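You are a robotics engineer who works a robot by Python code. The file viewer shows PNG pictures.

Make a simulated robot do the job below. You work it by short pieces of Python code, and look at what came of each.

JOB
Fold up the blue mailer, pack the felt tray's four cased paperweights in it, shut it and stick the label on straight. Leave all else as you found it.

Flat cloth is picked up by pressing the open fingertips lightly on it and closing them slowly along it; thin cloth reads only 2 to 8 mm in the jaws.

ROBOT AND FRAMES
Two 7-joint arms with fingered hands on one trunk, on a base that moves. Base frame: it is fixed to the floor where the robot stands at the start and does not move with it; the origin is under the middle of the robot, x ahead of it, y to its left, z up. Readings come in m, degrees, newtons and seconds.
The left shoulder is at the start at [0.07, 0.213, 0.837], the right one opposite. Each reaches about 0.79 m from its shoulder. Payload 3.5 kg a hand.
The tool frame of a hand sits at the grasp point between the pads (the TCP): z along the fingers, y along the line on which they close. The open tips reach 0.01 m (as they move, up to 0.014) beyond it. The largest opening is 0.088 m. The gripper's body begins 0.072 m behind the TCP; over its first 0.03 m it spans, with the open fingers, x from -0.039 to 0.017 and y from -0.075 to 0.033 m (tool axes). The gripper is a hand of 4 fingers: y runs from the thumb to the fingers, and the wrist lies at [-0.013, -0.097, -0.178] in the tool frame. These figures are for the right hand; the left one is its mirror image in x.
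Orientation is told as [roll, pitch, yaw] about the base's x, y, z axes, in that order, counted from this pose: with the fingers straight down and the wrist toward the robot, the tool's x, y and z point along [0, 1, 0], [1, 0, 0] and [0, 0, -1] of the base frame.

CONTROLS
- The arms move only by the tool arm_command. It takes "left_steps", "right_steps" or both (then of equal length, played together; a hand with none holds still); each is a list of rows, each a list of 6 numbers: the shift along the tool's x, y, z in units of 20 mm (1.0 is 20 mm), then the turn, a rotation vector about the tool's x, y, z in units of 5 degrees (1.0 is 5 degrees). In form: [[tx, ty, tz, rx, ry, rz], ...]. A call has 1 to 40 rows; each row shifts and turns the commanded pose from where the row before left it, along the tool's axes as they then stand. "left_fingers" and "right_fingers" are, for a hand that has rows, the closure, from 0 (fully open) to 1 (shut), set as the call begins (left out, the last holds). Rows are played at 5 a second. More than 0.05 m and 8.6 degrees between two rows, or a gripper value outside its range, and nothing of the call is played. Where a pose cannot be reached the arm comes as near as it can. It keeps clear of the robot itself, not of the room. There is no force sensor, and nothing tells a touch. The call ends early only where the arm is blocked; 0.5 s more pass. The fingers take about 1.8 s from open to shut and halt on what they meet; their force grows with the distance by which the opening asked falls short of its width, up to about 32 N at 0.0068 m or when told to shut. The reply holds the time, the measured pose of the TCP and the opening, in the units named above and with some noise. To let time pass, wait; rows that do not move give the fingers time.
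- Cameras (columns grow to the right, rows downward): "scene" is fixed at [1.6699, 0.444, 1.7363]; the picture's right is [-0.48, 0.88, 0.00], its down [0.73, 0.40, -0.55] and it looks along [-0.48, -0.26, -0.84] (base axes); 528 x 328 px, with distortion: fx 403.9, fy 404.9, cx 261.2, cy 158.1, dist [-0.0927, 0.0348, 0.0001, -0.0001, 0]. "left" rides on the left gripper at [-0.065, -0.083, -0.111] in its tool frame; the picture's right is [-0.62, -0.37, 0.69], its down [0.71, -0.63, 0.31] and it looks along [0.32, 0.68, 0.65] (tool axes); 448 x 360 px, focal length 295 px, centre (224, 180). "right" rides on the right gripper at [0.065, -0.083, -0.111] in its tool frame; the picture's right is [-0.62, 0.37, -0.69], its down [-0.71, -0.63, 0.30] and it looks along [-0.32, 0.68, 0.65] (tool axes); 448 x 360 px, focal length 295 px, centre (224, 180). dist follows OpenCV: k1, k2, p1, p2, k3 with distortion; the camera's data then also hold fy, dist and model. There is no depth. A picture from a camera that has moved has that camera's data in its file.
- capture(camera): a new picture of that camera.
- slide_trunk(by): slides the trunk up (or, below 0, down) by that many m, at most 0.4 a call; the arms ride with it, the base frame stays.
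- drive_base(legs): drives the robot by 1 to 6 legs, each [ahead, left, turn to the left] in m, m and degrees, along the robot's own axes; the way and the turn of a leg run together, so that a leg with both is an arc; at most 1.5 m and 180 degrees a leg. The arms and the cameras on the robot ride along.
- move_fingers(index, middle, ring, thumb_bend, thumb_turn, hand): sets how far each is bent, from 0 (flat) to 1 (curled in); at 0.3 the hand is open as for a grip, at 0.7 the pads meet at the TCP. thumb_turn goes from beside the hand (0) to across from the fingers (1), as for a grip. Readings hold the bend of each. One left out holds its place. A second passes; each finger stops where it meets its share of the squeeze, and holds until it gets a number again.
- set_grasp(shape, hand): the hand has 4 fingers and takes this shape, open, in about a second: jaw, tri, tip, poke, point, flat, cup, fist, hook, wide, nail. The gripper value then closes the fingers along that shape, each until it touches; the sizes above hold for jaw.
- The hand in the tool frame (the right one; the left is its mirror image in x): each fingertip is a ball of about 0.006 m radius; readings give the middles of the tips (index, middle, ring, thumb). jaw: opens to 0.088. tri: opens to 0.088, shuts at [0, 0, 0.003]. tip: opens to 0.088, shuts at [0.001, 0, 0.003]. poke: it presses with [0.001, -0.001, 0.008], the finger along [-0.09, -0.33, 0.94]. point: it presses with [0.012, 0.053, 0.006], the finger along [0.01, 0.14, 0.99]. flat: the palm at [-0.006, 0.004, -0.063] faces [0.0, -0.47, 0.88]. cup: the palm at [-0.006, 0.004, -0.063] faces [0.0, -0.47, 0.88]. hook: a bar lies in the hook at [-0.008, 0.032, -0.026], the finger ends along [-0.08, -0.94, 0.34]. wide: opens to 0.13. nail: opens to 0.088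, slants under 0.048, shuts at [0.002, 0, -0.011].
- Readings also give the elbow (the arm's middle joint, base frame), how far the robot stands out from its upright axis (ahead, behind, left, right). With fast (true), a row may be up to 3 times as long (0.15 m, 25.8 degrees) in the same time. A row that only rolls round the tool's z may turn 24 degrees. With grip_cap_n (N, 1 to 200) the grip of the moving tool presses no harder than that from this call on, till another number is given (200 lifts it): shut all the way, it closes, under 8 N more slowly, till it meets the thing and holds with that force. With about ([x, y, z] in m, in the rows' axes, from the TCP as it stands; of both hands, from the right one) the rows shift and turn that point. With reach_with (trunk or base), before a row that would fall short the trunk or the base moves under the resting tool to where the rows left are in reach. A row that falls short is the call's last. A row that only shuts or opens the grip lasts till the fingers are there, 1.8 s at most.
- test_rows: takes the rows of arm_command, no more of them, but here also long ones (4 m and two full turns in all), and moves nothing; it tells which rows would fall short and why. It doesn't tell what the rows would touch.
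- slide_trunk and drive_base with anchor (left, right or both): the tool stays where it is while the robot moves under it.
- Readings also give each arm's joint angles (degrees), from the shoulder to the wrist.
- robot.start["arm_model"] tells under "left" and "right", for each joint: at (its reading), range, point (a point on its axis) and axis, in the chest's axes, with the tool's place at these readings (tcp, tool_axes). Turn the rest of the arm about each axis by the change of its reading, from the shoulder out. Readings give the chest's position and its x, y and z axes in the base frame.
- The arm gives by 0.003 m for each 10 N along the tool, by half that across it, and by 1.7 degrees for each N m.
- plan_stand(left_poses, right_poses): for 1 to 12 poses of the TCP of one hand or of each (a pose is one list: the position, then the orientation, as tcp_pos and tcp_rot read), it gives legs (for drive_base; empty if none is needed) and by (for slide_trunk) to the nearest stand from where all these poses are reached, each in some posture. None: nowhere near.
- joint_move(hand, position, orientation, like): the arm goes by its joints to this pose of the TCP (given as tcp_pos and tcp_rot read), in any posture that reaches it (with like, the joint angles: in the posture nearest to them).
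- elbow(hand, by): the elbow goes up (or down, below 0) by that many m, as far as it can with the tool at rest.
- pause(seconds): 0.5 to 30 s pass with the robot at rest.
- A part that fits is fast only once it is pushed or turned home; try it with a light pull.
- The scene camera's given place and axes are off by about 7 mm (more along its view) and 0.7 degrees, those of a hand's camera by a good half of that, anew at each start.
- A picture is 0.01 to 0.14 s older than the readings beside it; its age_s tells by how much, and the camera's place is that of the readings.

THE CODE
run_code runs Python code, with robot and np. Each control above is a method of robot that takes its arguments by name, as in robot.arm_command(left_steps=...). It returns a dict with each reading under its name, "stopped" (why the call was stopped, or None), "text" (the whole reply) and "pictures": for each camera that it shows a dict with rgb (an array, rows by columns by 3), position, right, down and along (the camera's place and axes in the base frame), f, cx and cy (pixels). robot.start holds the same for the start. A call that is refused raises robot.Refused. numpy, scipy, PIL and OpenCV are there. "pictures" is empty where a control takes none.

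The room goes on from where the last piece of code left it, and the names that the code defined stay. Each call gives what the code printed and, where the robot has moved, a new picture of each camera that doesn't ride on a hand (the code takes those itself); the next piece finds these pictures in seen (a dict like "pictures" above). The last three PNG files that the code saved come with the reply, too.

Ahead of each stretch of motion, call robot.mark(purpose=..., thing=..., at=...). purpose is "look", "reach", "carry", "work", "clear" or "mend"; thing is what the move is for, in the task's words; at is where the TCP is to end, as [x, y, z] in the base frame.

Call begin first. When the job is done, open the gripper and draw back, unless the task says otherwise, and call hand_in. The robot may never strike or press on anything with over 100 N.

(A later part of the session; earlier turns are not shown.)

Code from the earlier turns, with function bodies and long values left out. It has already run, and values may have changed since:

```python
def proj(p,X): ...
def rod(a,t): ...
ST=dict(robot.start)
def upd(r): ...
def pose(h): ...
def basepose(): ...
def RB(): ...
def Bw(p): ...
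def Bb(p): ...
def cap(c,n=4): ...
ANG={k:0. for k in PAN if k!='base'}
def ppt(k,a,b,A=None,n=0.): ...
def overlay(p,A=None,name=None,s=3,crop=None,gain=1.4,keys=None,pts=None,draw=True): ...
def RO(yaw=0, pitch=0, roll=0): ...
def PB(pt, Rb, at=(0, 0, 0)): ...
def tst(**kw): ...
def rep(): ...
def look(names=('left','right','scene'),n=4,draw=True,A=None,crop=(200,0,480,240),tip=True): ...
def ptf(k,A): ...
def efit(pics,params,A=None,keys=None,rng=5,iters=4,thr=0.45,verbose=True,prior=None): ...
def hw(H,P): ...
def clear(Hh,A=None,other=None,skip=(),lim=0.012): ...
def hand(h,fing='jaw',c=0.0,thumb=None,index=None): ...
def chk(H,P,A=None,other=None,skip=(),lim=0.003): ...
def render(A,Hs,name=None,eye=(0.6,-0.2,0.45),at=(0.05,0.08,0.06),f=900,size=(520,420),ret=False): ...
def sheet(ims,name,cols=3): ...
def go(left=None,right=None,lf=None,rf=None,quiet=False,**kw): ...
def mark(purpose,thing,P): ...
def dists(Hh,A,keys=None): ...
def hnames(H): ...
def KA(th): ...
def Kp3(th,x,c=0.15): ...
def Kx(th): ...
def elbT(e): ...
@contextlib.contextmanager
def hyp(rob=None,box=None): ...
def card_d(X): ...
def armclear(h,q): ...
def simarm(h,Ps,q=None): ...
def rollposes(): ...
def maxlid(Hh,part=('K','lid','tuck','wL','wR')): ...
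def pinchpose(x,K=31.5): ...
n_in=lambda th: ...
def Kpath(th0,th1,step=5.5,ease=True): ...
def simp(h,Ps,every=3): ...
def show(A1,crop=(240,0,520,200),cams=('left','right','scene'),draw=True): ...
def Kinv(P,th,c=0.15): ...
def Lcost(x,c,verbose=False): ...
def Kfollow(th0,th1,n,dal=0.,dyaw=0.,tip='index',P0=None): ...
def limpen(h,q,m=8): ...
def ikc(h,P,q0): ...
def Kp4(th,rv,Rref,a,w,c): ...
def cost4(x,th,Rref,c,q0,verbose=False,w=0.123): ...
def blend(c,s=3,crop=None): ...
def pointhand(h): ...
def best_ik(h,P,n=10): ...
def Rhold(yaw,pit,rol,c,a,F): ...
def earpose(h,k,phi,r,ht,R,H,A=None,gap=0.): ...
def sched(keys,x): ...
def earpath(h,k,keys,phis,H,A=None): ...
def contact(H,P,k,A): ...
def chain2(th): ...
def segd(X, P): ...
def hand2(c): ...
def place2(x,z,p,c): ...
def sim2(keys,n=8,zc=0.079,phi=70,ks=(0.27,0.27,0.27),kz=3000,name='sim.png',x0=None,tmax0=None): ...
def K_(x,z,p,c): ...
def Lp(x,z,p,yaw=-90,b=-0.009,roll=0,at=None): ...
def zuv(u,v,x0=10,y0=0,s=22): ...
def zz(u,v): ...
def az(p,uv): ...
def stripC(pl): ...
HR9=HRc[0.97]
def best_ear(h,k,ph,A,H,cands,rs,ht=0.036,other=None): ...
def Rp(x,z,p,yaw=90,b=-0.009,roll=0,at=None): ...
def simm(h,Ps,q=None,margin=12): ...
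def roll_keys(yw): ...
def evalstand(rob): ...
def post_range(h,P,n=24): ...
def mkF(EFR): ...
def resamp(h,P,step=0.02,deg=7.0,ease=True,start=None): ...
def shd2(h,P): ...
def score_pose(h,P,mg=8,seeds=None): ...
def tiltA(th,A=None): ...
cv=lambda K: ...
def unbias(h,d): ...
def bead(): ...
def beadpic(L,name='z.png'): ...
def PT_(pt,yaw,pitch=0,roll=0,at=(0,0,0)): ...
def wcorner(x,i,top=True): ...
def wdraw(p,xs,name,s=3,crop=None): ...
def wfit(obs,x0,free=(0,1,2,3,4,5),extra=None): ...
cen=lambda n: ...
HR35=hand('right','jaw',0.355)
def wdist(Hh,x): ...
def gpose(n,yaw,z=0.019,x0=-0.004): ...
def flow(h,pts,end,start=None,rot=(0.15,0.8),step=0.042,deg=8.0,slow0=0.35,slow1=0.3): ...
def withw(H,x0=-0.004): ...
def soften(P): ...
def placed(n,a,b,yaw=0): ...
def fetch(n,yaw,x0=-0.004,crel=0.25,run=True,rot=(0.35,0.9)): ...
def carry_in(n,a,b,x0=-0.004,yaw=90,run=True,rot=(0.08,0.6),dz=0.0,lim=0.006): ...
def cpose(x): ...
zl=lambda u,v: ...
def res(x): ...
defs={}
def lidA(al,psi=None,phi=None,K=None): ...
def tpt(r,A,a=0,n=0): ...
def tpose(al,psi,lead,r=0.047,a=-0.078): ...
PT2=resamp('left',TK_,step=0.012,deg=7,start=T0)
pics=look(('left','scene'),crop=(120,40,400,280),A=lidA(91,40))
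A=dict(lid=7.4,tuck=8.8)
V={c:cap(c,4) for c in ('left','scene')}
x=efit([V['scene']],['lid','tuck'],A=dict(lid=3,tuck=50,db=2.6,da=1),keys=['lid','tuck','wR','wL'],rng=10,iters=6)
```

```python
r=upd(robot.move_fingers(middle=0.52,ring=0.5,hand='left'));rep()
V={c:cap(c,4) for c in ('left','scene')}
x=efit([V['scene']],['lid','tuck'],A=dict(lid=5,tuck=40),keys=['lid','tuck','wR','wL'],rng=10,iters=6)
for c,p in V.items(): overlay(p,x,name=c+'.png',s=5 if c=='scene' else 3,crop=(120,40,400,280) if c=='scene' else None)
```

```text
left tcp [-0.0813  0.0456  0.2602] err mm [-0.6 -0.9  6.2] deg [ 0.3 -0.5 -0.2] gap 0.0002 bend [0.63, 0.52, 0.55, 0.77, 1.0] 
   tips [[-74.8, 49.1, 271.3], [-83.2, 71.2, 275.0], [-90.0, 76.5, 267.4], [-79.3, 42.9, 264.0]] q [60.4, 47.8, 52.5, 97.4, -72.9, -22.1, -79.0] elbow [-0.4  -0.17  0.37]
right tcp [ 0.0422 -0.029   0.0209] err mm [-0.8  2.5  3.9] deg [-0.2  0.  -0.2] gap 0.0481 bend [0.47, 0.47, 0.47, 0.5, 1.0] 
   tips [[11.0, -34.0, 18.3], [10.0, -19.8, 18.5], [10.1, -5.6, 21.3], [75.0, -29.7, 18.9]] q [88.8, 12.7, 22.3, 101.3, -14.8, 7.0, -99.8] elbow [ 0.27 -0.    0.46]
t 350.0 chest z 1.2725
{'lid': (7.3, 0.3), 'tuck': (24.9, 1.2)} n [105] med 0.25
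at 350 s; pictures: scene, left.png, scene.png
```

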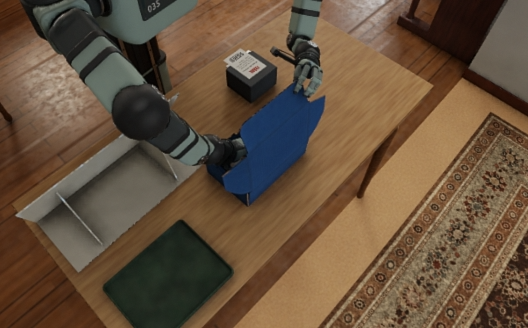

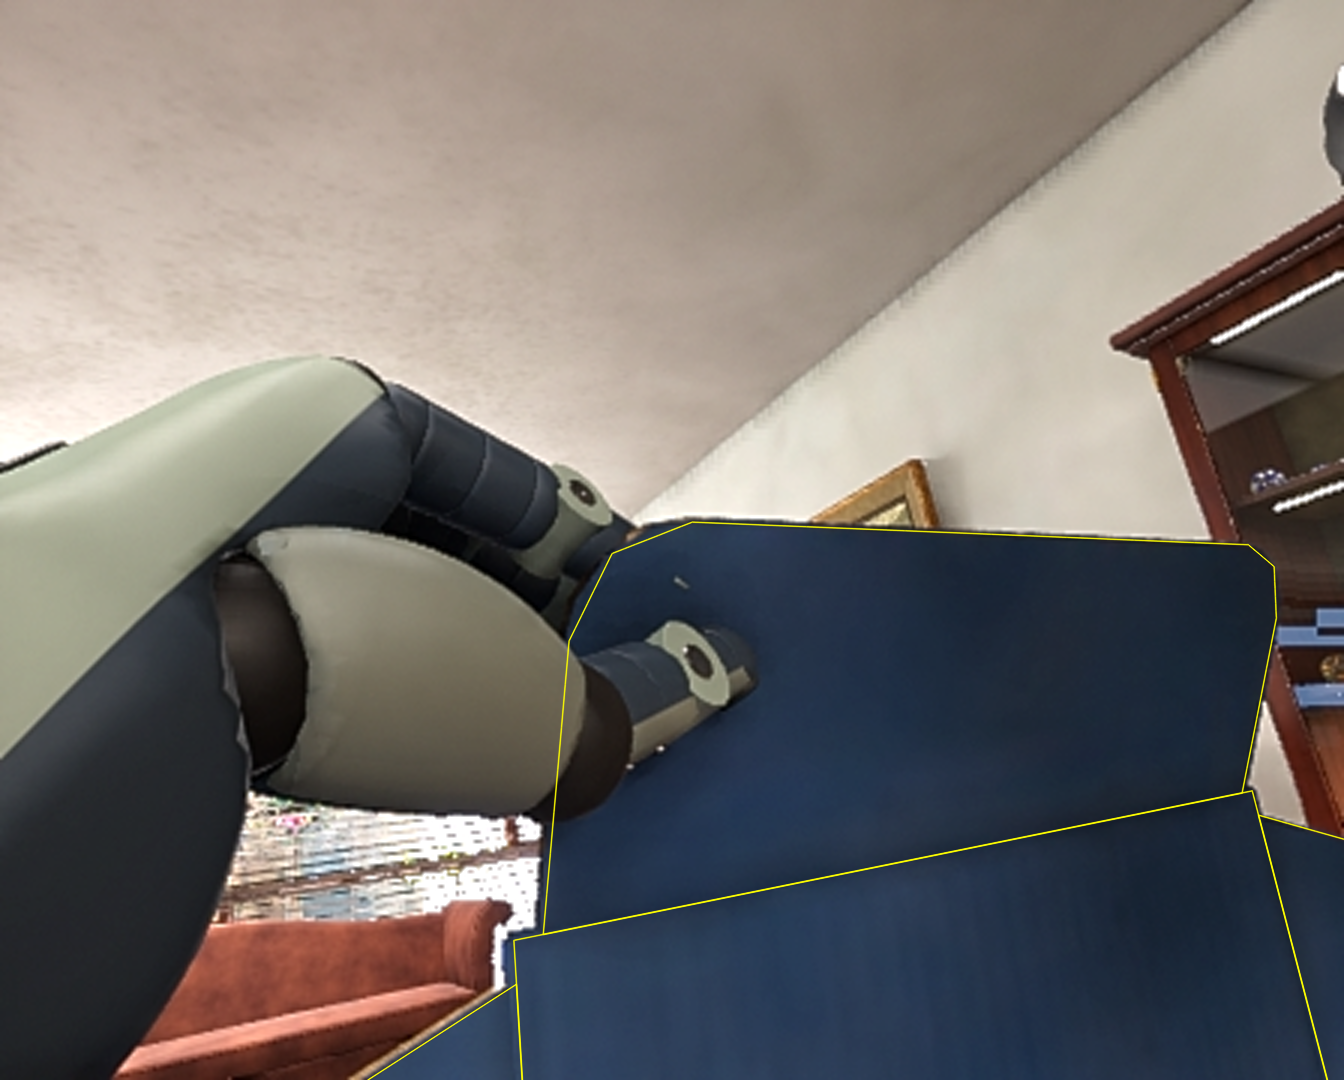

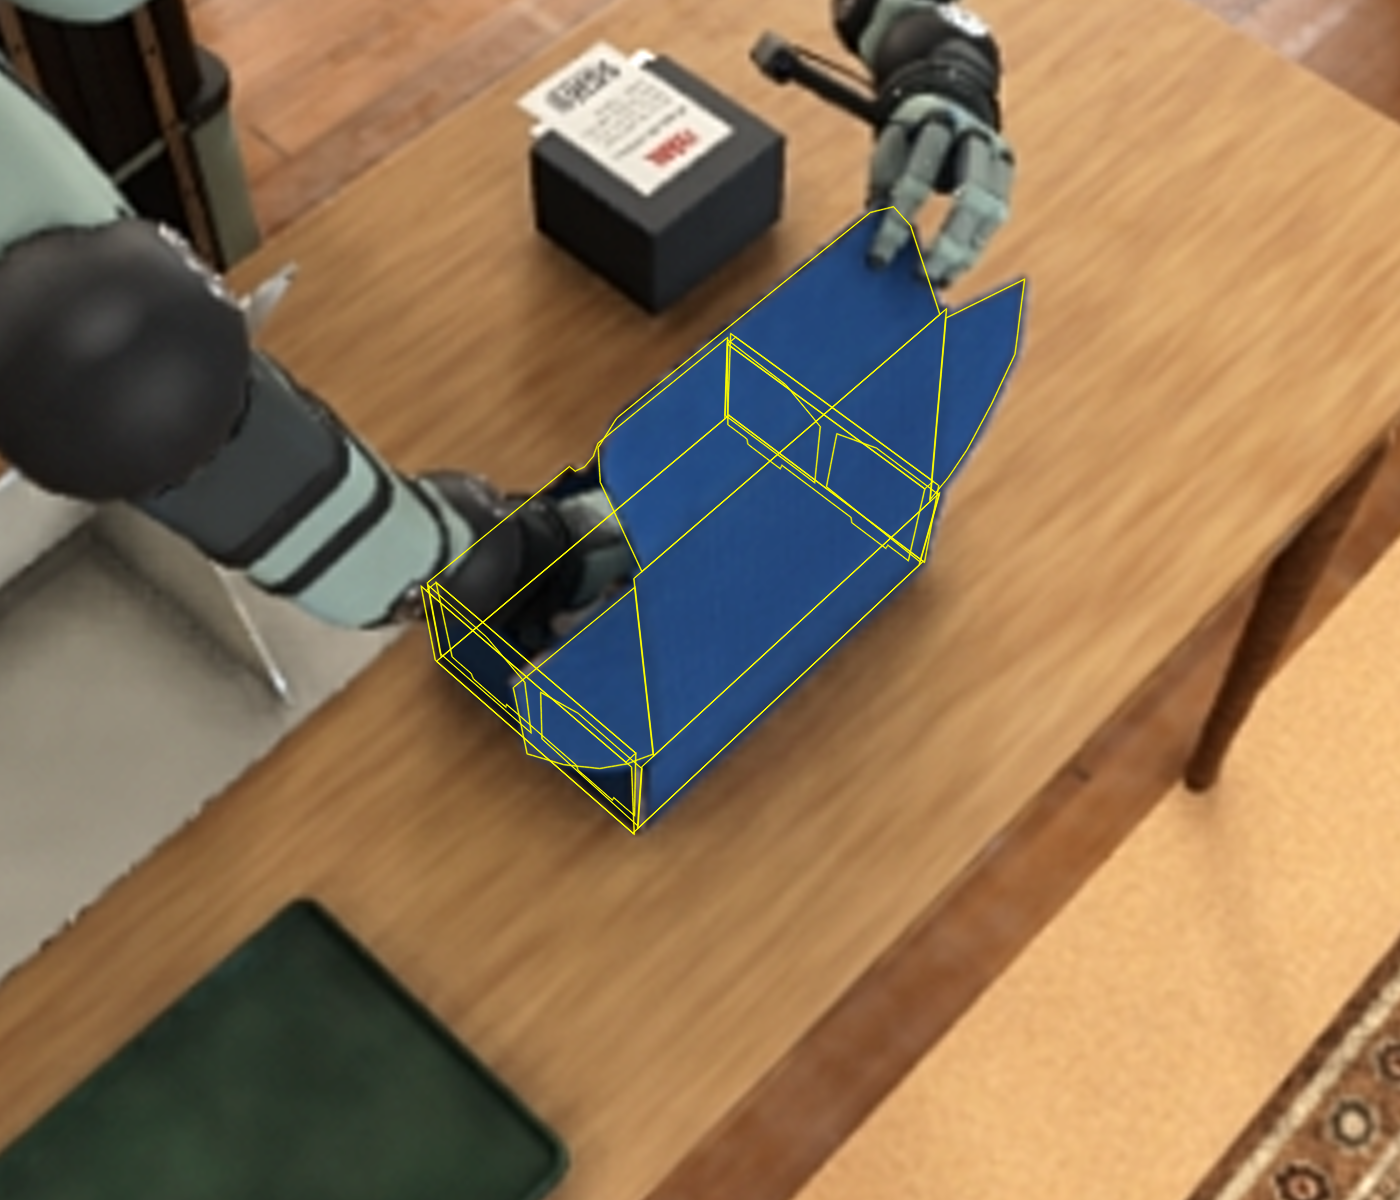

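```python
P=resamp('left',PT2[11:13],step=0.003,deg=4,ease=False);print(len(P))
go(left=P)
V={c:cap(c,4) for c in ('left','scene')}
x=efit([V['scene']],['lid','tuck'],A=dict(lid=3,tuck=50),keys=['lid','tuck','wR','wL'],rng=10,iters=6)
for c,p in V.items(): overlay(p,x,name=c+'.png',s=5 if c=='scene' else 3,crop=(120,40,400,280) if c=='scene' else None)
```

```text
4
left tcp [-0.0809  0.0421  0.2476] err mm [-0.2 -1.1  5. ] deg [-0.1 -0.6  0.1] gap 0.0002 bend [0.63, 0.52, 0.52, 0.73, 1.0] 
   tips [[-74.5, 43.5, 259.2], [-82.9, 64.4, 266.9], [-90.3, 71.9, 264.4], [-80.3, 41.8, 249.7]] q [48.4, 44.4, 65.3, 87.1, -75.1, -33.2, -82.7] elbow [-0.39 -0.18  0.33]
right tcp [ 0.0421 -0.0288  0.021 ] err mm [-0.9  2.7  4. ] deg [-0.3  0.  -0.2] gap 0.0481 bend [0.47, 0.47, 0.47, 0.5, 1.0] 
   tips [[11.0, -33.8, 18.4], [9.9, -19.6, 18.6], [10.1, -5.4, 21.4], [74.9, -29.5, 19.0]] q [88.5, 12.7, 22.3, 101.1, -14.8, 7.1, -99.8] elbow [ 0.27 -0.    0.46]
t 351.3 chest z 1.2745
{'lid': (2.4, 0.2), 'tuck': (57.8, 3.1)} n [113] med 0.5
at 351 s; pictures: scene, left.png, scene.png
```

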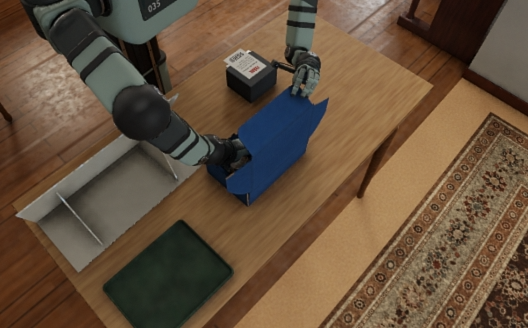

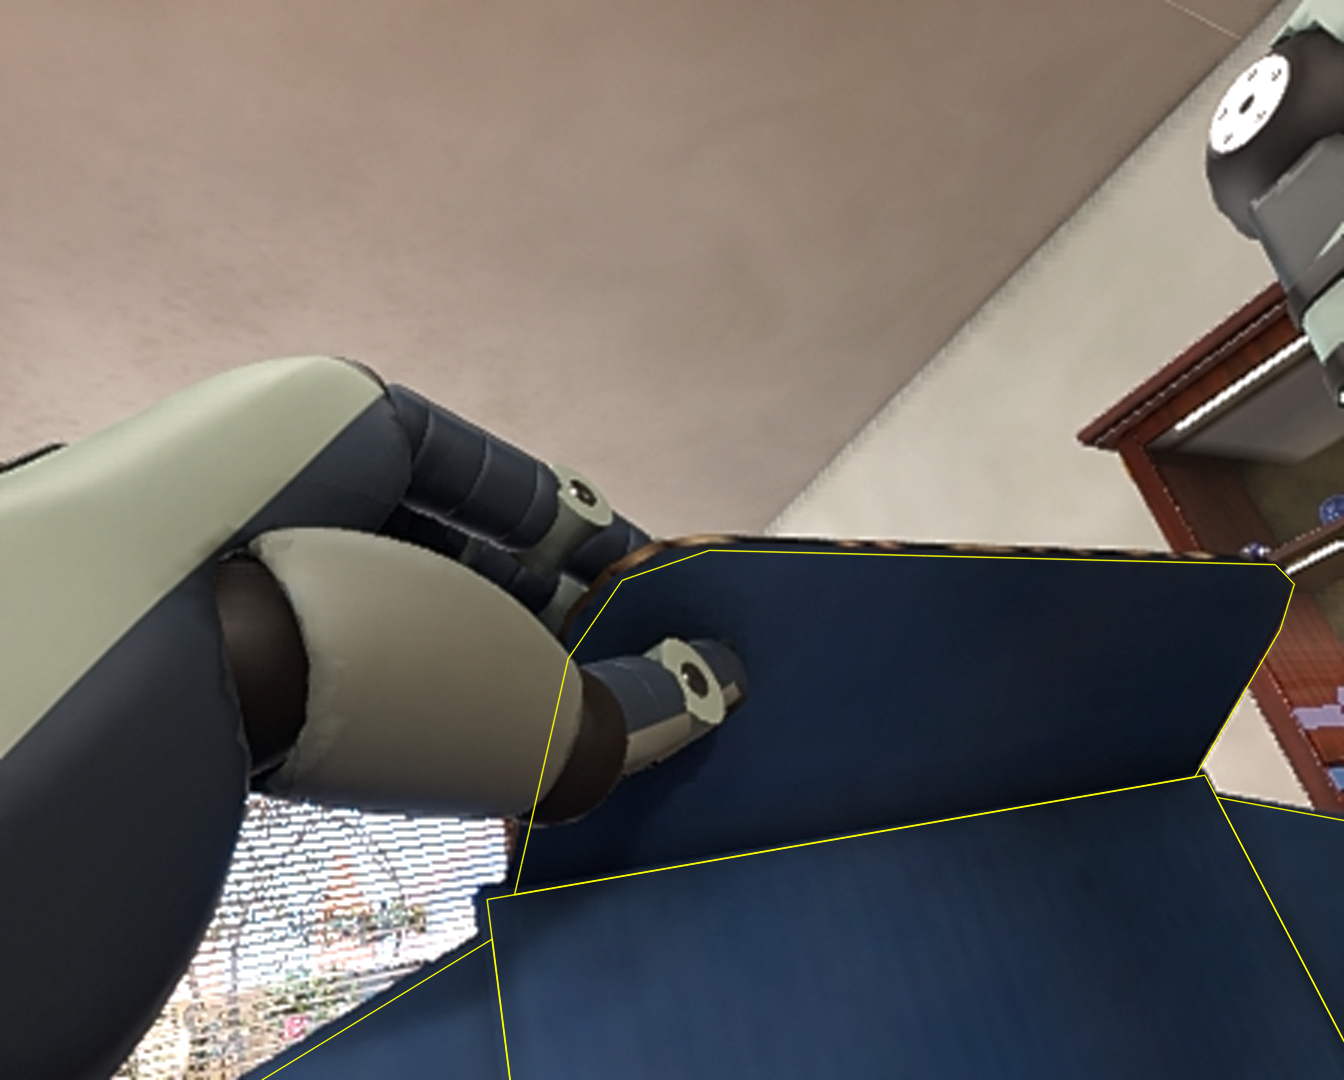

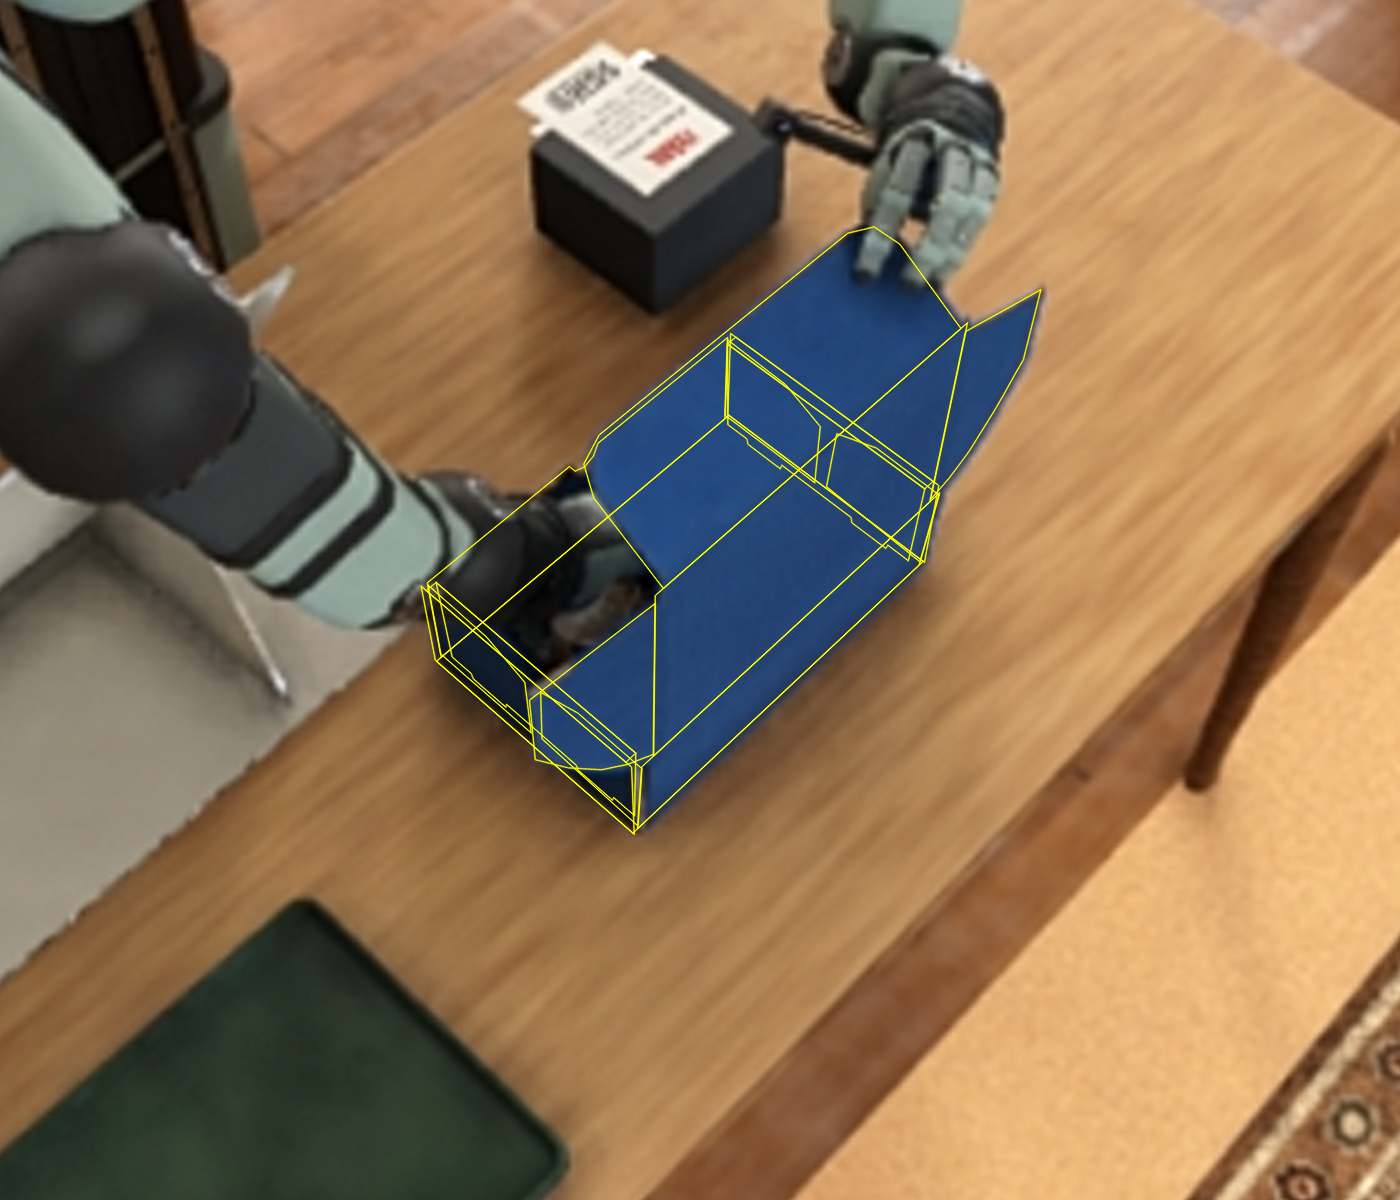

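```python
Ex=tpose(95,100,-11)
P=resamp('left',PT2[13:]+[Ex],step=0.005,deg=4,ease=False);print(len(P),Bb(Ex[0]).round(4))
HLx=hand('left','jaw',0.97)
print(chk(HLx,P[-1:],lidA(95,97),other=hw(HR35,pose('right')),lim=0.01))
if tst(left=P): go(left=P)
V={c:cap(c,4) for c in ('left','scene')}
x=efit([V['scene']],['lid','tuck'],A=dict(lid=-1,tuck=92),keys=['lid','tuck','wR','wL'],rng=10,iters=6)
for c,p in V.items(): overlay(p,x,name=c+'.png',s=5 if c=='scene' else 3,crop=(120,40,400,280) if c=='scene' else None)
```

```text
5 [-0.0808  0.0457  0.2211]
{'index-tuck': (-3.2, 0), 'middle-tuck': (-4.9, 0), 'ring-tuck': (-6.2, 0), 'thumb-tuck': (1.8, 0)}
every row is in reach
left tcp [-0.0801  0.0449  0.2225] err mm [ 0.7 -0.8  1.4] deg [-0.2 -0.4 -0.1] gap 0.0002 bend [0.64, 0.52, 0.52, 0.72, 1.0] 
   tips [[-74.8, 42.9, 233.5], [-82.0, 61.8, 246.7], [-89.4, 69.7, 246.1], [-80.0, 45.6, 224.4]] q [35.1, 34.6, 84.2, 66.7, -80.7, -51.3, -79.3] elbow [-0.34 -0.19  0.28]
right tcp [ 0.0421 -0.0288  0.0209] err mm [-0.9  2.7  3.9] deg [-0.3 -0.1 -0. ] gap 0.0481 bend [0.47, 0.47, 0.47, 0.51, 0.99] 
   tips [[11.0, -33.9, 18.3], [9.9, -19.7, 18.4], [10.0, -5.5, 21.2], [75.2, -28.5, 18.3]] q [88.7, 12.7, 22.3, 101.4, -14.8, 7.1, -99.9] elbow [ 0.27 -0.    0.46]
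t 352.5 chest z 1.2726
{'lid': (-1.0, 0.3), 'tuck': (74.7, 6.5)} n [107] med 1.08
at 353 s; pictures: scene, left.png, scene.png
```

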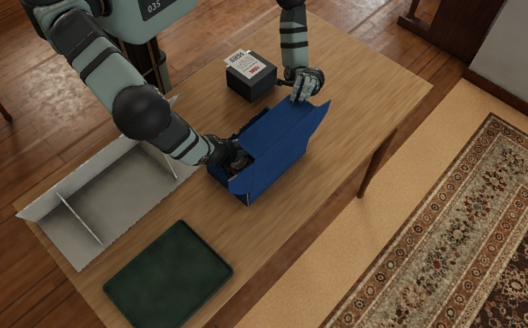

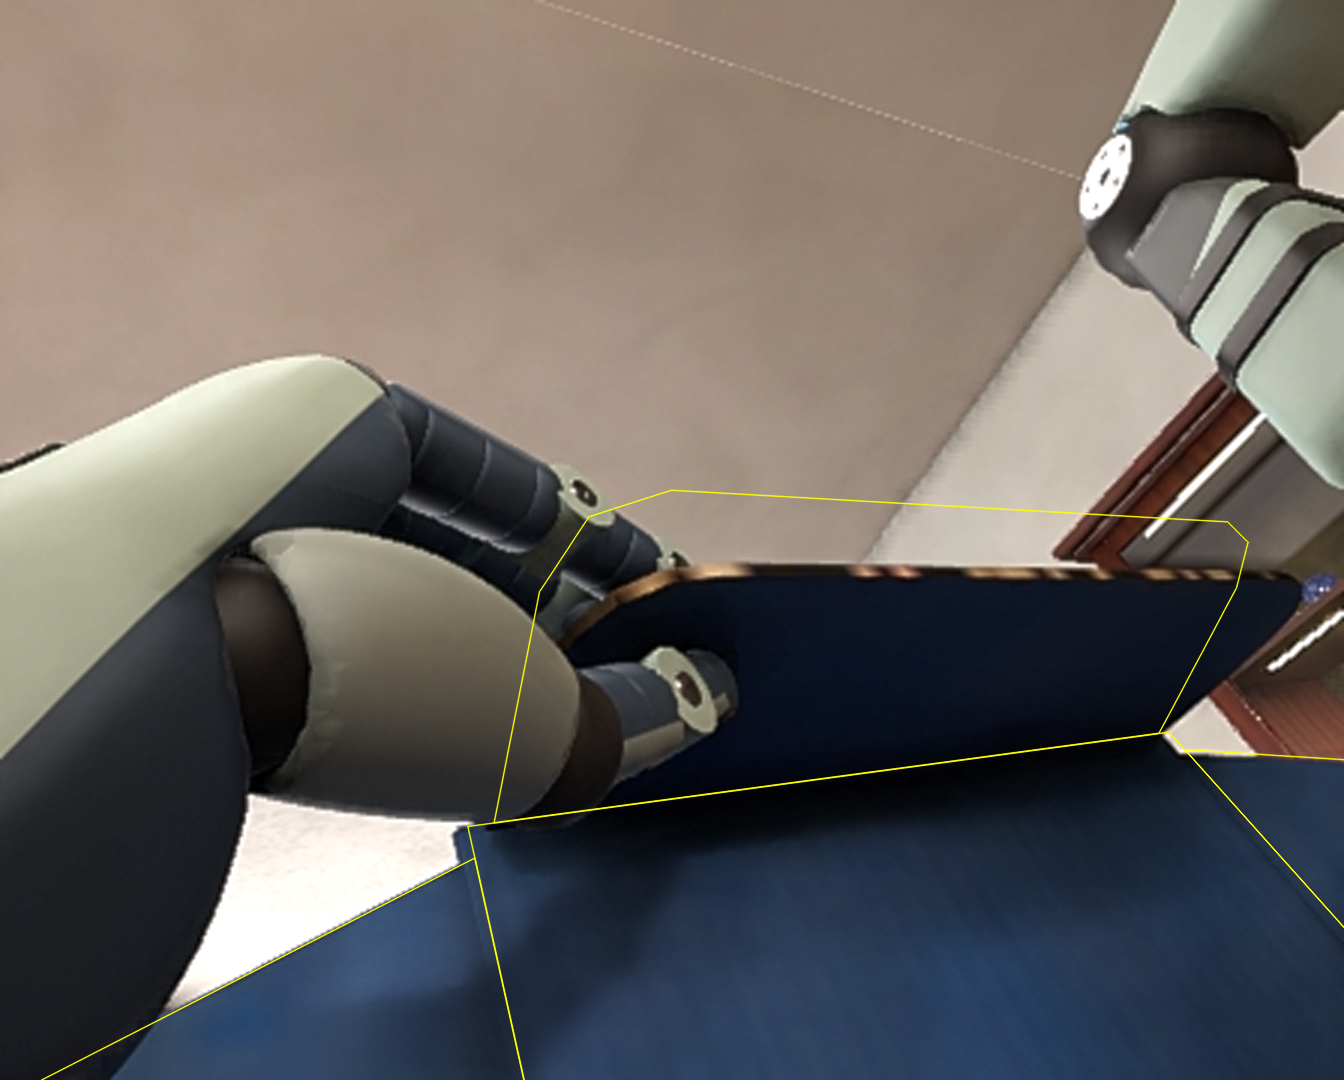

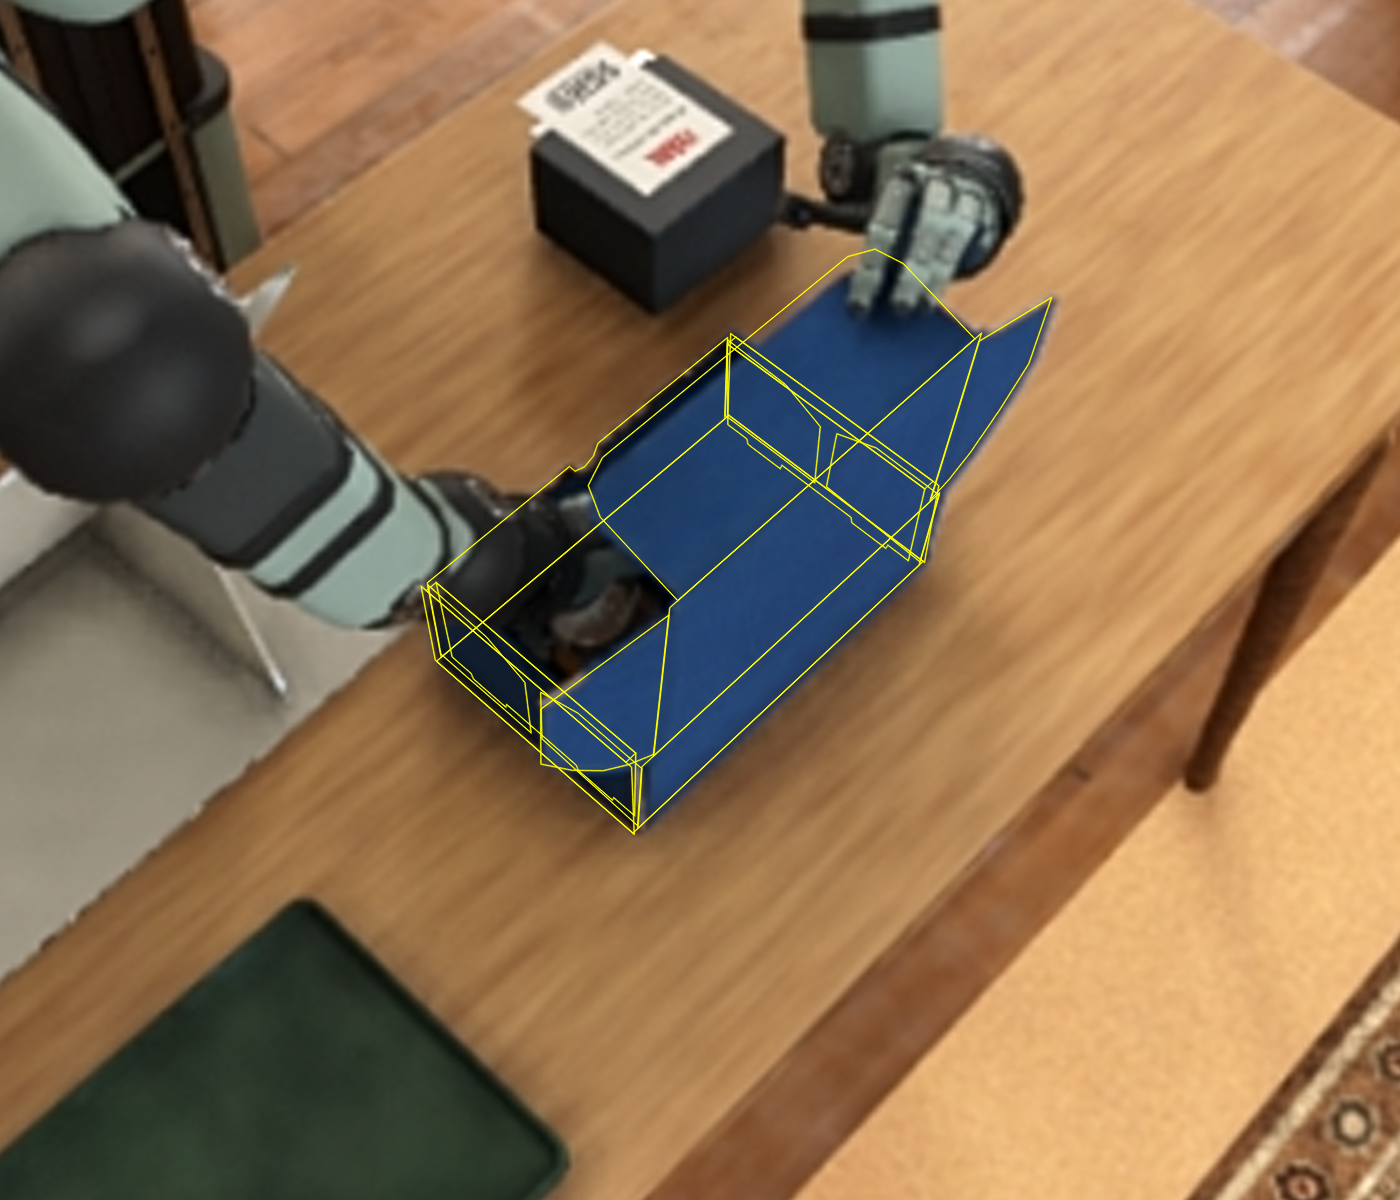

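```python
x=efit([V['scene'],V['left']],['lid','tuck'],A=dict(lid=-1,tuck=95),keys=['lid','tuck','wR','wL'],rng=4,iters=4)
for ps in (90,95,100): print(ps,proj(V['left'],Bw(np.array([ppt('tuck',0.0,0.3695,{**ANG,'lid':-1,'tuck':ps},0)])))*3)
np.set_printoptions(linewidth=200,suppress=True)
for k in ('index','middle','ring','thumb'): print(k,(HR9[k]*1000).round(1).tolist())
print({k:len(v) for k,v in HR9.items()})
for k in ('shd2','postures','best_ik','hw','ppt','dists','interp','soften','rel','sync','rep','tips'): print(defs[k][1])
```

```text
{'lid': (-1.1, 0.2), 'tuck': (94.6, 0.3)} n [76, 20] med 0.67
90 [[1067.48793698  557.22492841]]
95 [[1086.66752425  579.05421711]]
100 [[1104.87748762  603.66341554]]
index [[4.5, 24.0, -63.0, 9.0], [4.5, 24.0, -58.2, 9.0], [4.5, 23.9, -53.4, 9.0], [4.5, 23.9, -48.6, 9.2], [4.5, 23.9, -43.8, 9.5], [4.5, 23.8, -38.9, 9.8], [4.5, 23.8, -34.1, 10.0], [4.5, 23.8, -29.3, 10.0], [4.5, 23.7, -24.5, 10.0], [4.5, 21.5, -20.7, 9.7], [4.5, 19.2, -16.9, 9.3], [4.5, 16.9, -13.1, 8.8], [4.5, 14.6, -9.3, 8.2], [4.5, 12.3, -5.5, 7.6], [4.5, 10.3, -1.8, 7.0], [4.5, 8.3, 2.0, 6.5], [4.5, 6.4, 5.7, 6.2]]
middle [[-9.0, 24.0, -62.0, 9.0], [-9.0, 24.0, -57.2, 9.0], [-9.0, 23.9, -52.4, 9.0], [-9.0, 23.9, -47.6, 9.2], [-9.0, 23.9, -42.8, 9.5], [-9.0, 23.8, -37.9, 9.8], [-9.0, 23.8, -33.1, 10.0], [-9.0, 23.8, -28.3, 10.0], [-9.0, 23.7, -23.5, 10.0], [-9.0, 21.5, -19.7, 9.7], [-9.0, 19.2, -15.9, 9.3], [-9.0, 16.9, -12.1, 8.8], [-9.0, 14.6, -8.3, 8.2], [-9.0, 12.3, -4.5, 7.6], [-9.0, 10.3, -0.8, 7.0], [-9.0, 8.3, 3.0, 6.5], [-9.0, 6.4, 6.7, 6.2]]
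ring [[-23.0, 24.0, -66.0, 9.0], [-23.0, 24.0, -61.2, 9.0], [-23.0, 23.9, -56.4, 9.0], [-23.0, 23.9, -51.6, 9.2], [-23.0, 23.9, -46.8, 9.5], [-23.0, 23.8, -41.9, 9.8], [-23.0, 23.8, -37.1, 10.0], [-23.0, 23.8, -32.3, 10.0], [-23.0, 23.7, -27.5, 10.0], [-23.0, 21.5, -23.7, 9.7], [-23.0, 19.2, -19.9, 9.3], [-23.0, 16.9, -16.1, 8.8], [-23.0, 14.6, -12.3, 8.2], [-23.0, 12.3, -8.5, 7.6], [-23.0, 10.3, -4.8, 7.0], [-23.0, 8.3, -1.0, 6.5], [-23.0, 6.4, 2.7, 6.2]]
thumb [[0.0, -28.4, -42.0, 9.5], [0.0, -27.0, -37.7, 9.3], [0.0, -25.7, -33.4, 9.1], [0.0, -24.4, -29.1, 8.9], [0.0, -23.0, -24.9, 8.6], [0.0, -21.7, -20.6, 8.4], [0.0, -20.4, -16.3, 8.2], [0.0, -19.0, -12.0, 8.0], [0.0, -16.7, -8.4, 7.8], [0.0, -14.3, -4.9, 7.5], [0.0, -12.0, -1.3, 7.3], [0.0, -9.6, 2.2, 7.0], [0.0, -7.3, 5.8, 6.8]]
{'index': 17, 'middle': 17, 'ring': 17, 'thumb': 13, 'thenar': 9, 'palm': 27, 'wrist': 7, 'cam': 20}
at 353 s; pictures: none, as the robot has not moved
```

```python
from scipy.optimize import brentq
HP={'left':hand('left','jaw',0.97),'right':hand('right','jaw',0.97)};SG={'left':-1,'right':1};WK={'left':'wL','right':'wR'}
def Rpad(h,yaw,lean,pitch=36): return rod([1,0,0],np.radians(lean))@RO(SG[h]*yaw,pitch,0)
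def padpose(h,al,phi,yaw,lean,s=0.10,w=0.065,gap=0.,pitch=36,x=0.0,psi=52):
    """pad point on wing point (s,w), then shifted along a until the hand just touches the wing"""
    A={**lidA(al,psi),WK[h]:phi};E=ppt(WK[h],SG[h]*(0.107+w),0.151+s,{**ANG,**A},0);R=Rpad(h,yaw,lean,pitch);at=np.array([SG[h]*x,0.024,-0.008])
    f=lambda d: dists(hw(HP[h],PB(E+[SG[h]*d,0,0],R,at)),A,[WK[h]])[WK[h]].min()
    d=0.04
    while f(d)>0 and d>-0.03: d-=0.001
    d=brentq(f,d,d+0.001) if f(d)<=0 else 0
    return PB(E+[SG[h]*(d+gap),0,0],R,at),A
def wcontact(h,P,A):
    A={**ANG,**A};Hh=hw(HP[h],P);d=dists(Hh,A,[WK[h]])[WK[h]];i=d.argmin();Rk,tk=ptf(WK[h],A);q=(np.vstack(list(Hh.values()))[i,:3]-tk)@Rk;return hnames(Hh)[i],'w',round(abs(q[0])-0.107,3),'s',round(q[1]-0.151,3),'d',round(d[i]*1000,1)
for h in ('left','right'):
  for yaw,lean in ((100,25),(95,25),(105,25)):
    for al,phi in ((95,0 if h=='left' else 13),(87,25),(87,50),(89,75),(90,97)):
        P,A=padpose(h,al,phi,yaw,lean)
        print(h,yaw,lean,al,phi,Bb(P[0]).round(3),round(shd2(h,P),3),wcontact(h,P,A),clear(hw(HP[h],P),A,skip=(WK[h],),lim=0.008))
```

```text
left 100 25 95 0 [-0.189  0.1    0.158] 0.528 (np.str_('middle'), 'w', np.float64(0.075), 's', np.float64(0.116), 'd', np.float64(-0.0)) {}
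left 100 25 87 25 [-0.183  0.059  0.157] 0.493 (np.str_('middle'), 'w', np.float64(0.072), 's', np.float64(0.115), 'd', np.float64(-0.0)) {}
left 100 25 87 50 [-0.166  0.037  0.156] 0.47 (np.str_('middle'), 'w', np.float64(0.068), 's', np.float64(0.115), 'd', np.float64(-0.0)) {}
left 100 25 89 75 [-0.141  0.027  0.157] 0.454 (np.str_('middle'), 'w', np.float64(0.063), 's', np.float64(0.116), 'd', np.float64(-0.0)) {}
left 100 25 90 97 [-0.121  0.027  0.159] 0.448 (np.str_('ring'), 'w', np.float64(0.034), 's', np.float64(0.093), 'd', np.float64(-0.0)) {}
left 95 25 95 0 [-0.188  0.099  0.158] 0.52 (np.str_('middle'), 'w', np.float64(0.075), 's', np.float64(0.116), 'd', np.float64(0.0)) {}
left 95 25 87 25 [-0.182  0.058  0.156] 0.486 (np.str_('middle'), 'w', np.float64(0.072), 's', np.float64(0.115), 'd', np.float64(-0.0)) {}
left 95 25 87 50 [-0.165  0.035  0.155] 0.463 (np.str_('middle'), 'w', np.float64(0.068), 's', np.float64(0.115), 'd', np.float64(0.0)) {}
left 95 25 89 75 [-0.141  0.026  0.157] 0.447 (np.str_('middle'), 'w', np.float64(0.064), 's', np.float64(0.115), 'd', np.float64(-0.0)) {}
left 95 25 90 97 [-0.119  0.026  0.158] 0.44 (np.str_('ring'), 'w', np.float64(0.034), 's', np.float64(0.093), 'd', np.float64(0.0)) {}
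left 105 25 95 0 [-0.189  0.101  0.159] 0.536 (np.str_('middle'), 'w', np.float64(0.075), 's', np.float64(0.116), 'd', np.float64(0.0)) {}
left 105 25 87 25 [-0.183  0.06   0.157] 0.501 (np.str_('middle'), 'w', np.float64(0.071), 's', np.float64(0.116), 'd', np.float64(0.0)) {}
left 105 25 87 50 [-0.166  0.038  0.156] 0.477 (np.str_('middle'), 'w', np.float64(0.067), 's', np.float64(0.116), 'd', np.float64(-0.0)) {}
left 105 25 89 75 [-0.142  0.028  0.158] 0.461 (np.str_('middle'), 'w', np.float64(0.063), 's', np.float64(0.116), 'd', np.float64(0.0)) {}
left 105 25 90 97 [-0.123  0.028  0.159] 0.456 (np.str_('ring'), 'w', np.float64(0.034), 's', np.float64(0.093), 'd', np.float64(-0.0)) {}
right 100 25 95 13 [0.187 0.086 0.159] 0.469 (np.str_('middle'), 'w', np.float64(0.074), 's', np.float64(0.116), 'd', np.float64(0.0)) {}
right 100 25 87 25 [0.183 0.059 0.157] 0.447 (np.str_('middle'), 'w', np.float64(0.072), 's', np.float64(0.115), 'd', np.float64(-0.0)) {}
right 100 25 87 50 [0.166 0.037 0.156] 0.425 (np.str_('middle'), 'w', np.float64(0.068), 's', np.float64(0.115), 'd', np.float64(-0.0)) {}
right 100 25 89 75 [0.141 0.027 0.157] 0.412 (np.str_('middle'), 'w', np.float64(0.063), 's', np.float64(0.116), 'd', np.float64(-0.0)) {}
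right 100 25 90 97 [0.121 0.027 0.159] 0.408 (np.str_('ring'), 'w', np.float64(0.034), 's', np.float64(0.093), 'd', np.float64(0.0)) {}
right 95 25 95 13 [0.187 0.085 0.159] 0.46 (np.str_('middle'), 'w', np.float64(0.074), 's', np.float64(0.116), 'd', np.float64(0.0)) {}
right 95 25 87 25 [0.182 0.058 0.156] 0.439 (np.str_('middle'), 'w', np.float64(0.072), 's', np.float64(0.115), 'd', np.float64(-0.0)) {}
right 95 25 87 50 [0.165 0.035 0.155] 0.418 (np.str_('middle'), 'w', np.float64(0.068), 's', np.float64(0.115), 'd', np.float64(0.0)) {}
right 95 25 89 75 [0.141 0.026 0.157] 0.404 (np.str_('middle'), 'w', np.float64(0.064), 's', np.float64(0.115), 'd', np.float64(-0.0)) {}
right 95 25 90 97 [0.119 0.026 0.158] 0.4 (np.str_('ring'), 'w', np.float64(0.034), 's', np.float64(0.093), 'd', np.float64(0.0)) {}
right 105 25 95 13 [0.188 0.087 0.16 ] 0.476 (np.str_('middle'), 'w', np.float64(0.074), 's', np.float64(0.116), 'd', np.float64(0.0)) {}
right 105 25 87 25 [0.183 0.06  0.157] 0.454 (np.str_('middle'), 'w', np.float64(0.071), 's', np.float64(0.116), 'd', np.float64(0.0)) {}
right 105 25 87 50 [0.166 0.038 0.156] 0.433 (np.str_('middle'), 'w', np.float64(0.067), 's', np.float64(0.116), 'd', np.float64(-0.0)) {}
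right 105 25 89 75 [0.142 0.028 0.158] 0.419 (np.str_('middle'), 'w', np.float64(0.063), 's', np.float64(0.116), 'd', np.float64(-0.0)) {}
right 105 25 90 97 [0.123 0.028 0.159] 0.415 (np.str_('ring'), 'w', np.float64(0.034), 's', np.float64(0.093), 'd', np.float64(-0.0)) {}
at 353 s; pictures: none, as the robot has not moved
```

```python
def wp(h,al,phi,gap=0.,yaw=102,lean=25,s=0.092): return padpose(h,al,phi,yaw,lean,s=s,gap=gap,pitch=40)
for al,phi in ((95,0),(87,25),(87,50),(89,75),(90,97)):
    P,A=wp('left',al,phi);print(al,phi,Bb(P[0]).round(3),wcontact('left',P,A))
# let the flap back up, then out
B1=[tpose(95,78,2),tpose(95,55,12)]
PB1=resamp('left',B1,step=0.010,deg=7,ease=False)
zt=RB().T@B1[-1][1][:,2];b1=Bb(B1[-1][0]);W0=wp('left',95,0,gap=0.010)[0];w0=Bb(W0[0])
PB2=flow('left',[b1-0.035*zt+[0,0,0.002],[-0.175,0.075,0.262],[-0.222,0.098,0.205]],W0,start=B1[-1],rot=(0.1,0.85),step=0.035)
H6=hand('left','jaw',0.62);RH_=hw(HR35,pose('right'))
print(len(PB1),len(PB2),b1.round(3),w0.round(3))
F=resamp('left',PB2,step=0.004,ease=False,start=B1[-1])
print(chk(H6,F[:12],lidA(95,52),other=RH_,lim=0.01),chk(H6,F[12:-12],lidA(95,52),other=RH_,lim=0.012),chk(HP['left'],F[12:],lidA(95,52),other=RH_,lim=0.012))
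WL=[wp('left',al,phi)[0] for al,phi in ((95,0),(90,6),(87,15),(86,30),(86,45),(87,60),(88,75),(89,88),(90,98))]
PW=resamp('left',WL,step=0.009,start=W0,ease=False);print(len(PW),[Bb(p[0]).round(3).tolist() for p in WL])
tst(left=PB1+PB2+PW)
o=simm('left',PB1+PB2+PW);print([x[1].round(0).tolist() for x in o[::6]],o[-1][1].round(0))
sheet([render(A,[hw(HP['left'],P),RH_],eye=e,at=(-0.12,0.06,0.16),f=900) for (P,A),e in ((wp('left',95,0),(-0.2,0.5,0.35)),(wp('left',87,50),(-0.25,0.45,0.45)),(wp('left',90,97),(-0.05,-0.4,0.4)))],'r.png')
```

```text
95 0 [-0.187  0.1    0.149] (np.str_('middle'), 'w', np.float64(0.075), 's', np.float64(0.108), 'd', np.float64(0.0))
87 25 [-0.18   0.06   0.148] (np.str_('middle'), 'w', np.float64(0.071), 's', np.float64(0.107), 'd', np.float64(-0.0))
87 50 [-0.163  0.038  0.147] (np.str_('middle'), 'w', np.float64(0.067), 's', np.float64(0.107), 'd', np.float64(0.0))
89 75 [-0.139  0.028  0.149] (np.str_('middle'), 'w', np.float64(0.063), 's', np.float64(0.107), 'd', np.float64(-0.0))
90 97 [-0.121  0.028  0.15 ] (np.str_('ring'), 'w', np.float64(0.034), 's', np.float64(0.084), 'd', np.float64(-0.0))
4 14 [-0.081  0.057  0.256] [-0.197  0.1    0.149]
{'index-tuck': (8.7, 5)} {} {'middle-wL': (9.8, 50)}
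14 [[-0.187, 0.1, 0.149], [-0.186, 0.085, 0.15], [-0.184, 0.071, 0.149], [-0.178, 0.053, 0.147], [-0.167, 0.04, 0.146], [-0.154, 0.031, 0.147], [-0.139, 0.026, 0.147], [-0.127, 0.026, 0.149], [-0.121, 0.028, 0.15]]
every row is in reach
[[36.0, 40.0, 84.0, 75.0, -72.0, -48.0, -84.0], [50.0, 57.0, 77.0, 90.0, -57.0, -44.0, -80.0], [68.0, 49.0, 69.0, 58.0, -52.0, -79.0, -92.0], [66.0, 35.0, 57.0, 40.0, -55.0, -81.0, -105.0], [79.0, 37.0, 25.0, 59.0, -72.0, -59.0, -104.0], [88.0, 30.0, 10.0, 76.0, -70.0, -44.0, -114.0]] [  89.   29.   10.   76.  -69.  -43. -114.]
at 353 s; pictures: scene, r.png
```

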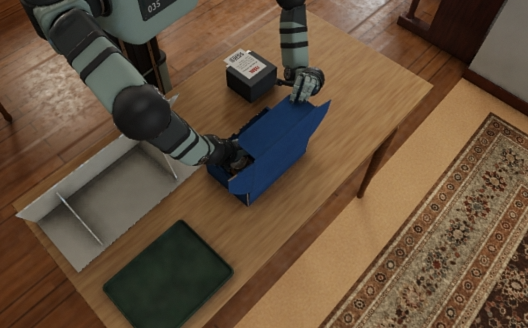

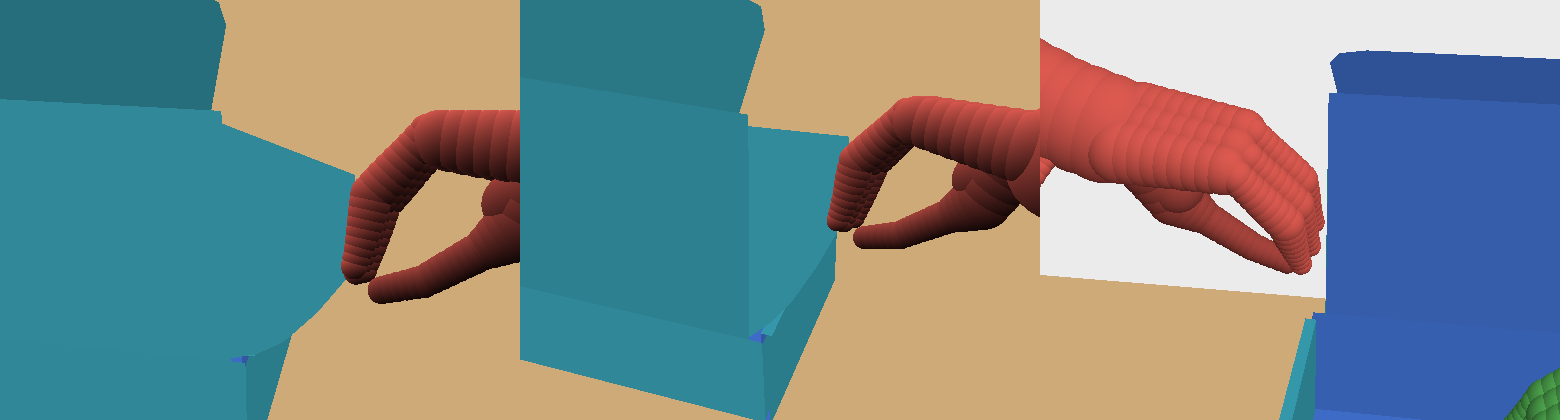

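```python
def wq(h,al,phi,th,gap=0.,yaw=102,lean=25,s=0.103,w=0.065,pitch=40,psi=52,solve=True):
    """index knuckle against the wing's edge, th degrees round toward its back"""
    sg=SG[h];A={**lidA(al,psi),WK[h]:phi};E=ppt(WK[h],sg*(0.107+w),0.151+s,{**ANG,**A},0);R=Rpad(h,yaw,lean,pitch);at=np.array([sg*0.0045,0.0237,-0.0245])
    n=np.array([sg*np.cos(np.radians(th)),np.sin(np.radians(th)),0]);C=E+n*(0.011+gap)
    f=lambda d: dists(hw(HP[h],PB(C+[sg*d,0,0],R,at)),A,[WK[h]])[WK[h]].min()
    d=0
    if solve and f(0)<0: d=brentq(f,0,0.04)
    return PB(C+[sg*d,0,0],R,at),A
KW=[(95,0,40,0.065,102),(90,5,42,0.065,102),(86,14,42,0.065,102),(84,28,38,0.065,102),(84,45,30,0.065,102),(85,60,22,0.065,100),(86,75,12,0.065,98),(87,88,4,0.065,96),(88,98,0,0.065,94)]
WL=[]
for al,phi,th,w,yw in KW:
    P,A=wq('left',al,phi,th,w=w,yaw=yw);WL.append(P);print(al,phi,Bb(P[0]).round(3),round(shd2('left',P),3),[str(x) for x in wcontact('left',P,A)],clear(hw(HP['left'],P),A,skip=('wL',),lim=0.008))
W0=wq('left',95,0,42,gap=0.012)[0];w0=Bb(W0[0]);print(w0,shd2('left',W0))
PB2=flow('left',[b1-0.035*zt+[0,0,0.002],[-0.175,0.078,0.262],[-0.218,0.118,0.205]],W0,start=B1[-1],rot=(0.1,0.85),step=0.035)
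F=resamp('left',PB2,step=0.004,ease=False,start=B1[-1])
print(chk(H6,F[:12],lidA(95,52),other=RH_,lim=0.01),chk(H6,F[12:-12],lidA(95,52),other=RH_,lim=0.012),chk(HP['left'],F[12:],lidA(95,52),other=RH_,lim=0.012))
PW=resamp('left',WL,step=0.009,start=W0,ease=False)
if tst(left=PB1+PB2+PW):
    mark('clear','tuck flap of the mailer',PB2[3])
    go(left=PB1[:2],quiet=True)
    go(left=PB1[2:]+PB2[:5],lf=0.62)
    V={c:cap(c,4) for c in ('left','scene')}
    x=efit([V['scene'],V['left']],['lid','tuck'],A=dict(lid=-1.5,tuck=52),keys=['lid','tuck','wR','wL'],rng=10,iters=6)
    for c,p in V.items(): overlay(p,x,name=c+'.png',s=5 if c=='scene' else 3,crop=(120,40,400,280) if c=='scene' else None)
```

```text
95 0 [-0.182  0.115  0.15 ] 0.558 ['index', 'w', '0.073', 's', '0.104', 'd', '0.2'] {}
90 5 [-0.181  0.101  0.15 ] 0.545 ['index', 'w', '0.072', 's', '0.103', 'd', '0.1'] {}
86 14 [-0.18   0.084  0.149] 0.531 ['index', 'w', '0.071', 's', '0.103', 'd', '-0.0'] {}
84 28 [-0.175  0.065  0.147] 0.516 ['index', 'w', '0.07', 's', '0.102', 'd', '-0.0'] {}
84 45 [-0.164  0.048  0.145] 0.5 ['index', 'w', '0.068', 's', '0.102', 'd', '0.0'] {}
85 60 [-0.152  0.038  0.145] 0.485 ['index', 'w', '0.067', 's', '0.103', 'd', '0.0'] {}
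86 75 [-0.137  0.032  0.146] 0.473 ['index', 'w', '0.064', 's', '0.099', 'd', '-0.0'] {}
87 88 [-0.126  0.03   0.147] 0.465 ['middle', 'w', '0.04', 's', '0.075', 'd', '-0.0'] {}
88 98 [-0.119  0.031  0.148] 0.461 ['ring', 'w', '0.026', 's', '0.084', 'd', '-0.0'] {}
[-0.19051109  0.12375843  0.14997346] 0.5672605704436041
{'index-tuck': (8.7, 5)} {} {}
every row is in reach
left tcp [-0.1701  0.0732  0.2618] err mm [-0.  -1.1 -0.6] deg [-0.2 -0.4  0.2] gap 0.0355 bend [0.55, 0.54, 0.51, 0.54, 1.0] 
   tips [[-158.2, 73.2, 282.6], [-162.3, 87.4, 280.7], [-166.9, 100.8, 284.6], [-176.7, 69.0, 239.8]] q [57.6, 55.7, 74.7, 78.2, -56.6, -56.4, -79.5] elbow [-0.42 -0.19  0.38]
right tcp [ 0.0419 -0.029   0.0209] err mm [-1.1  2.5  3.9] deg [-0.3 -0.1 -0. ] gap 0.0477 bend [0.47, 0.46, 0.47, 0.5, 1.0] 
   tips [[10.8, -34.1, 18.3], [10.2, -19.4, 16.9], [11.2, -6.1, 20.4], [75.1, -29.0, 19.6]] q [88.8, 12.8, 22.2, 101.6, -14.9, 7.2, -99.9] elbow [ 0.27 -0.    0.46]
t 355.9 chest z 1.2724
{'lid': (0.1, 0.2), 'tuck': (46.4, 1.8)} n [118, 9] med 0.62
at 356 s; pictures: scene, left.png, scene.png
```

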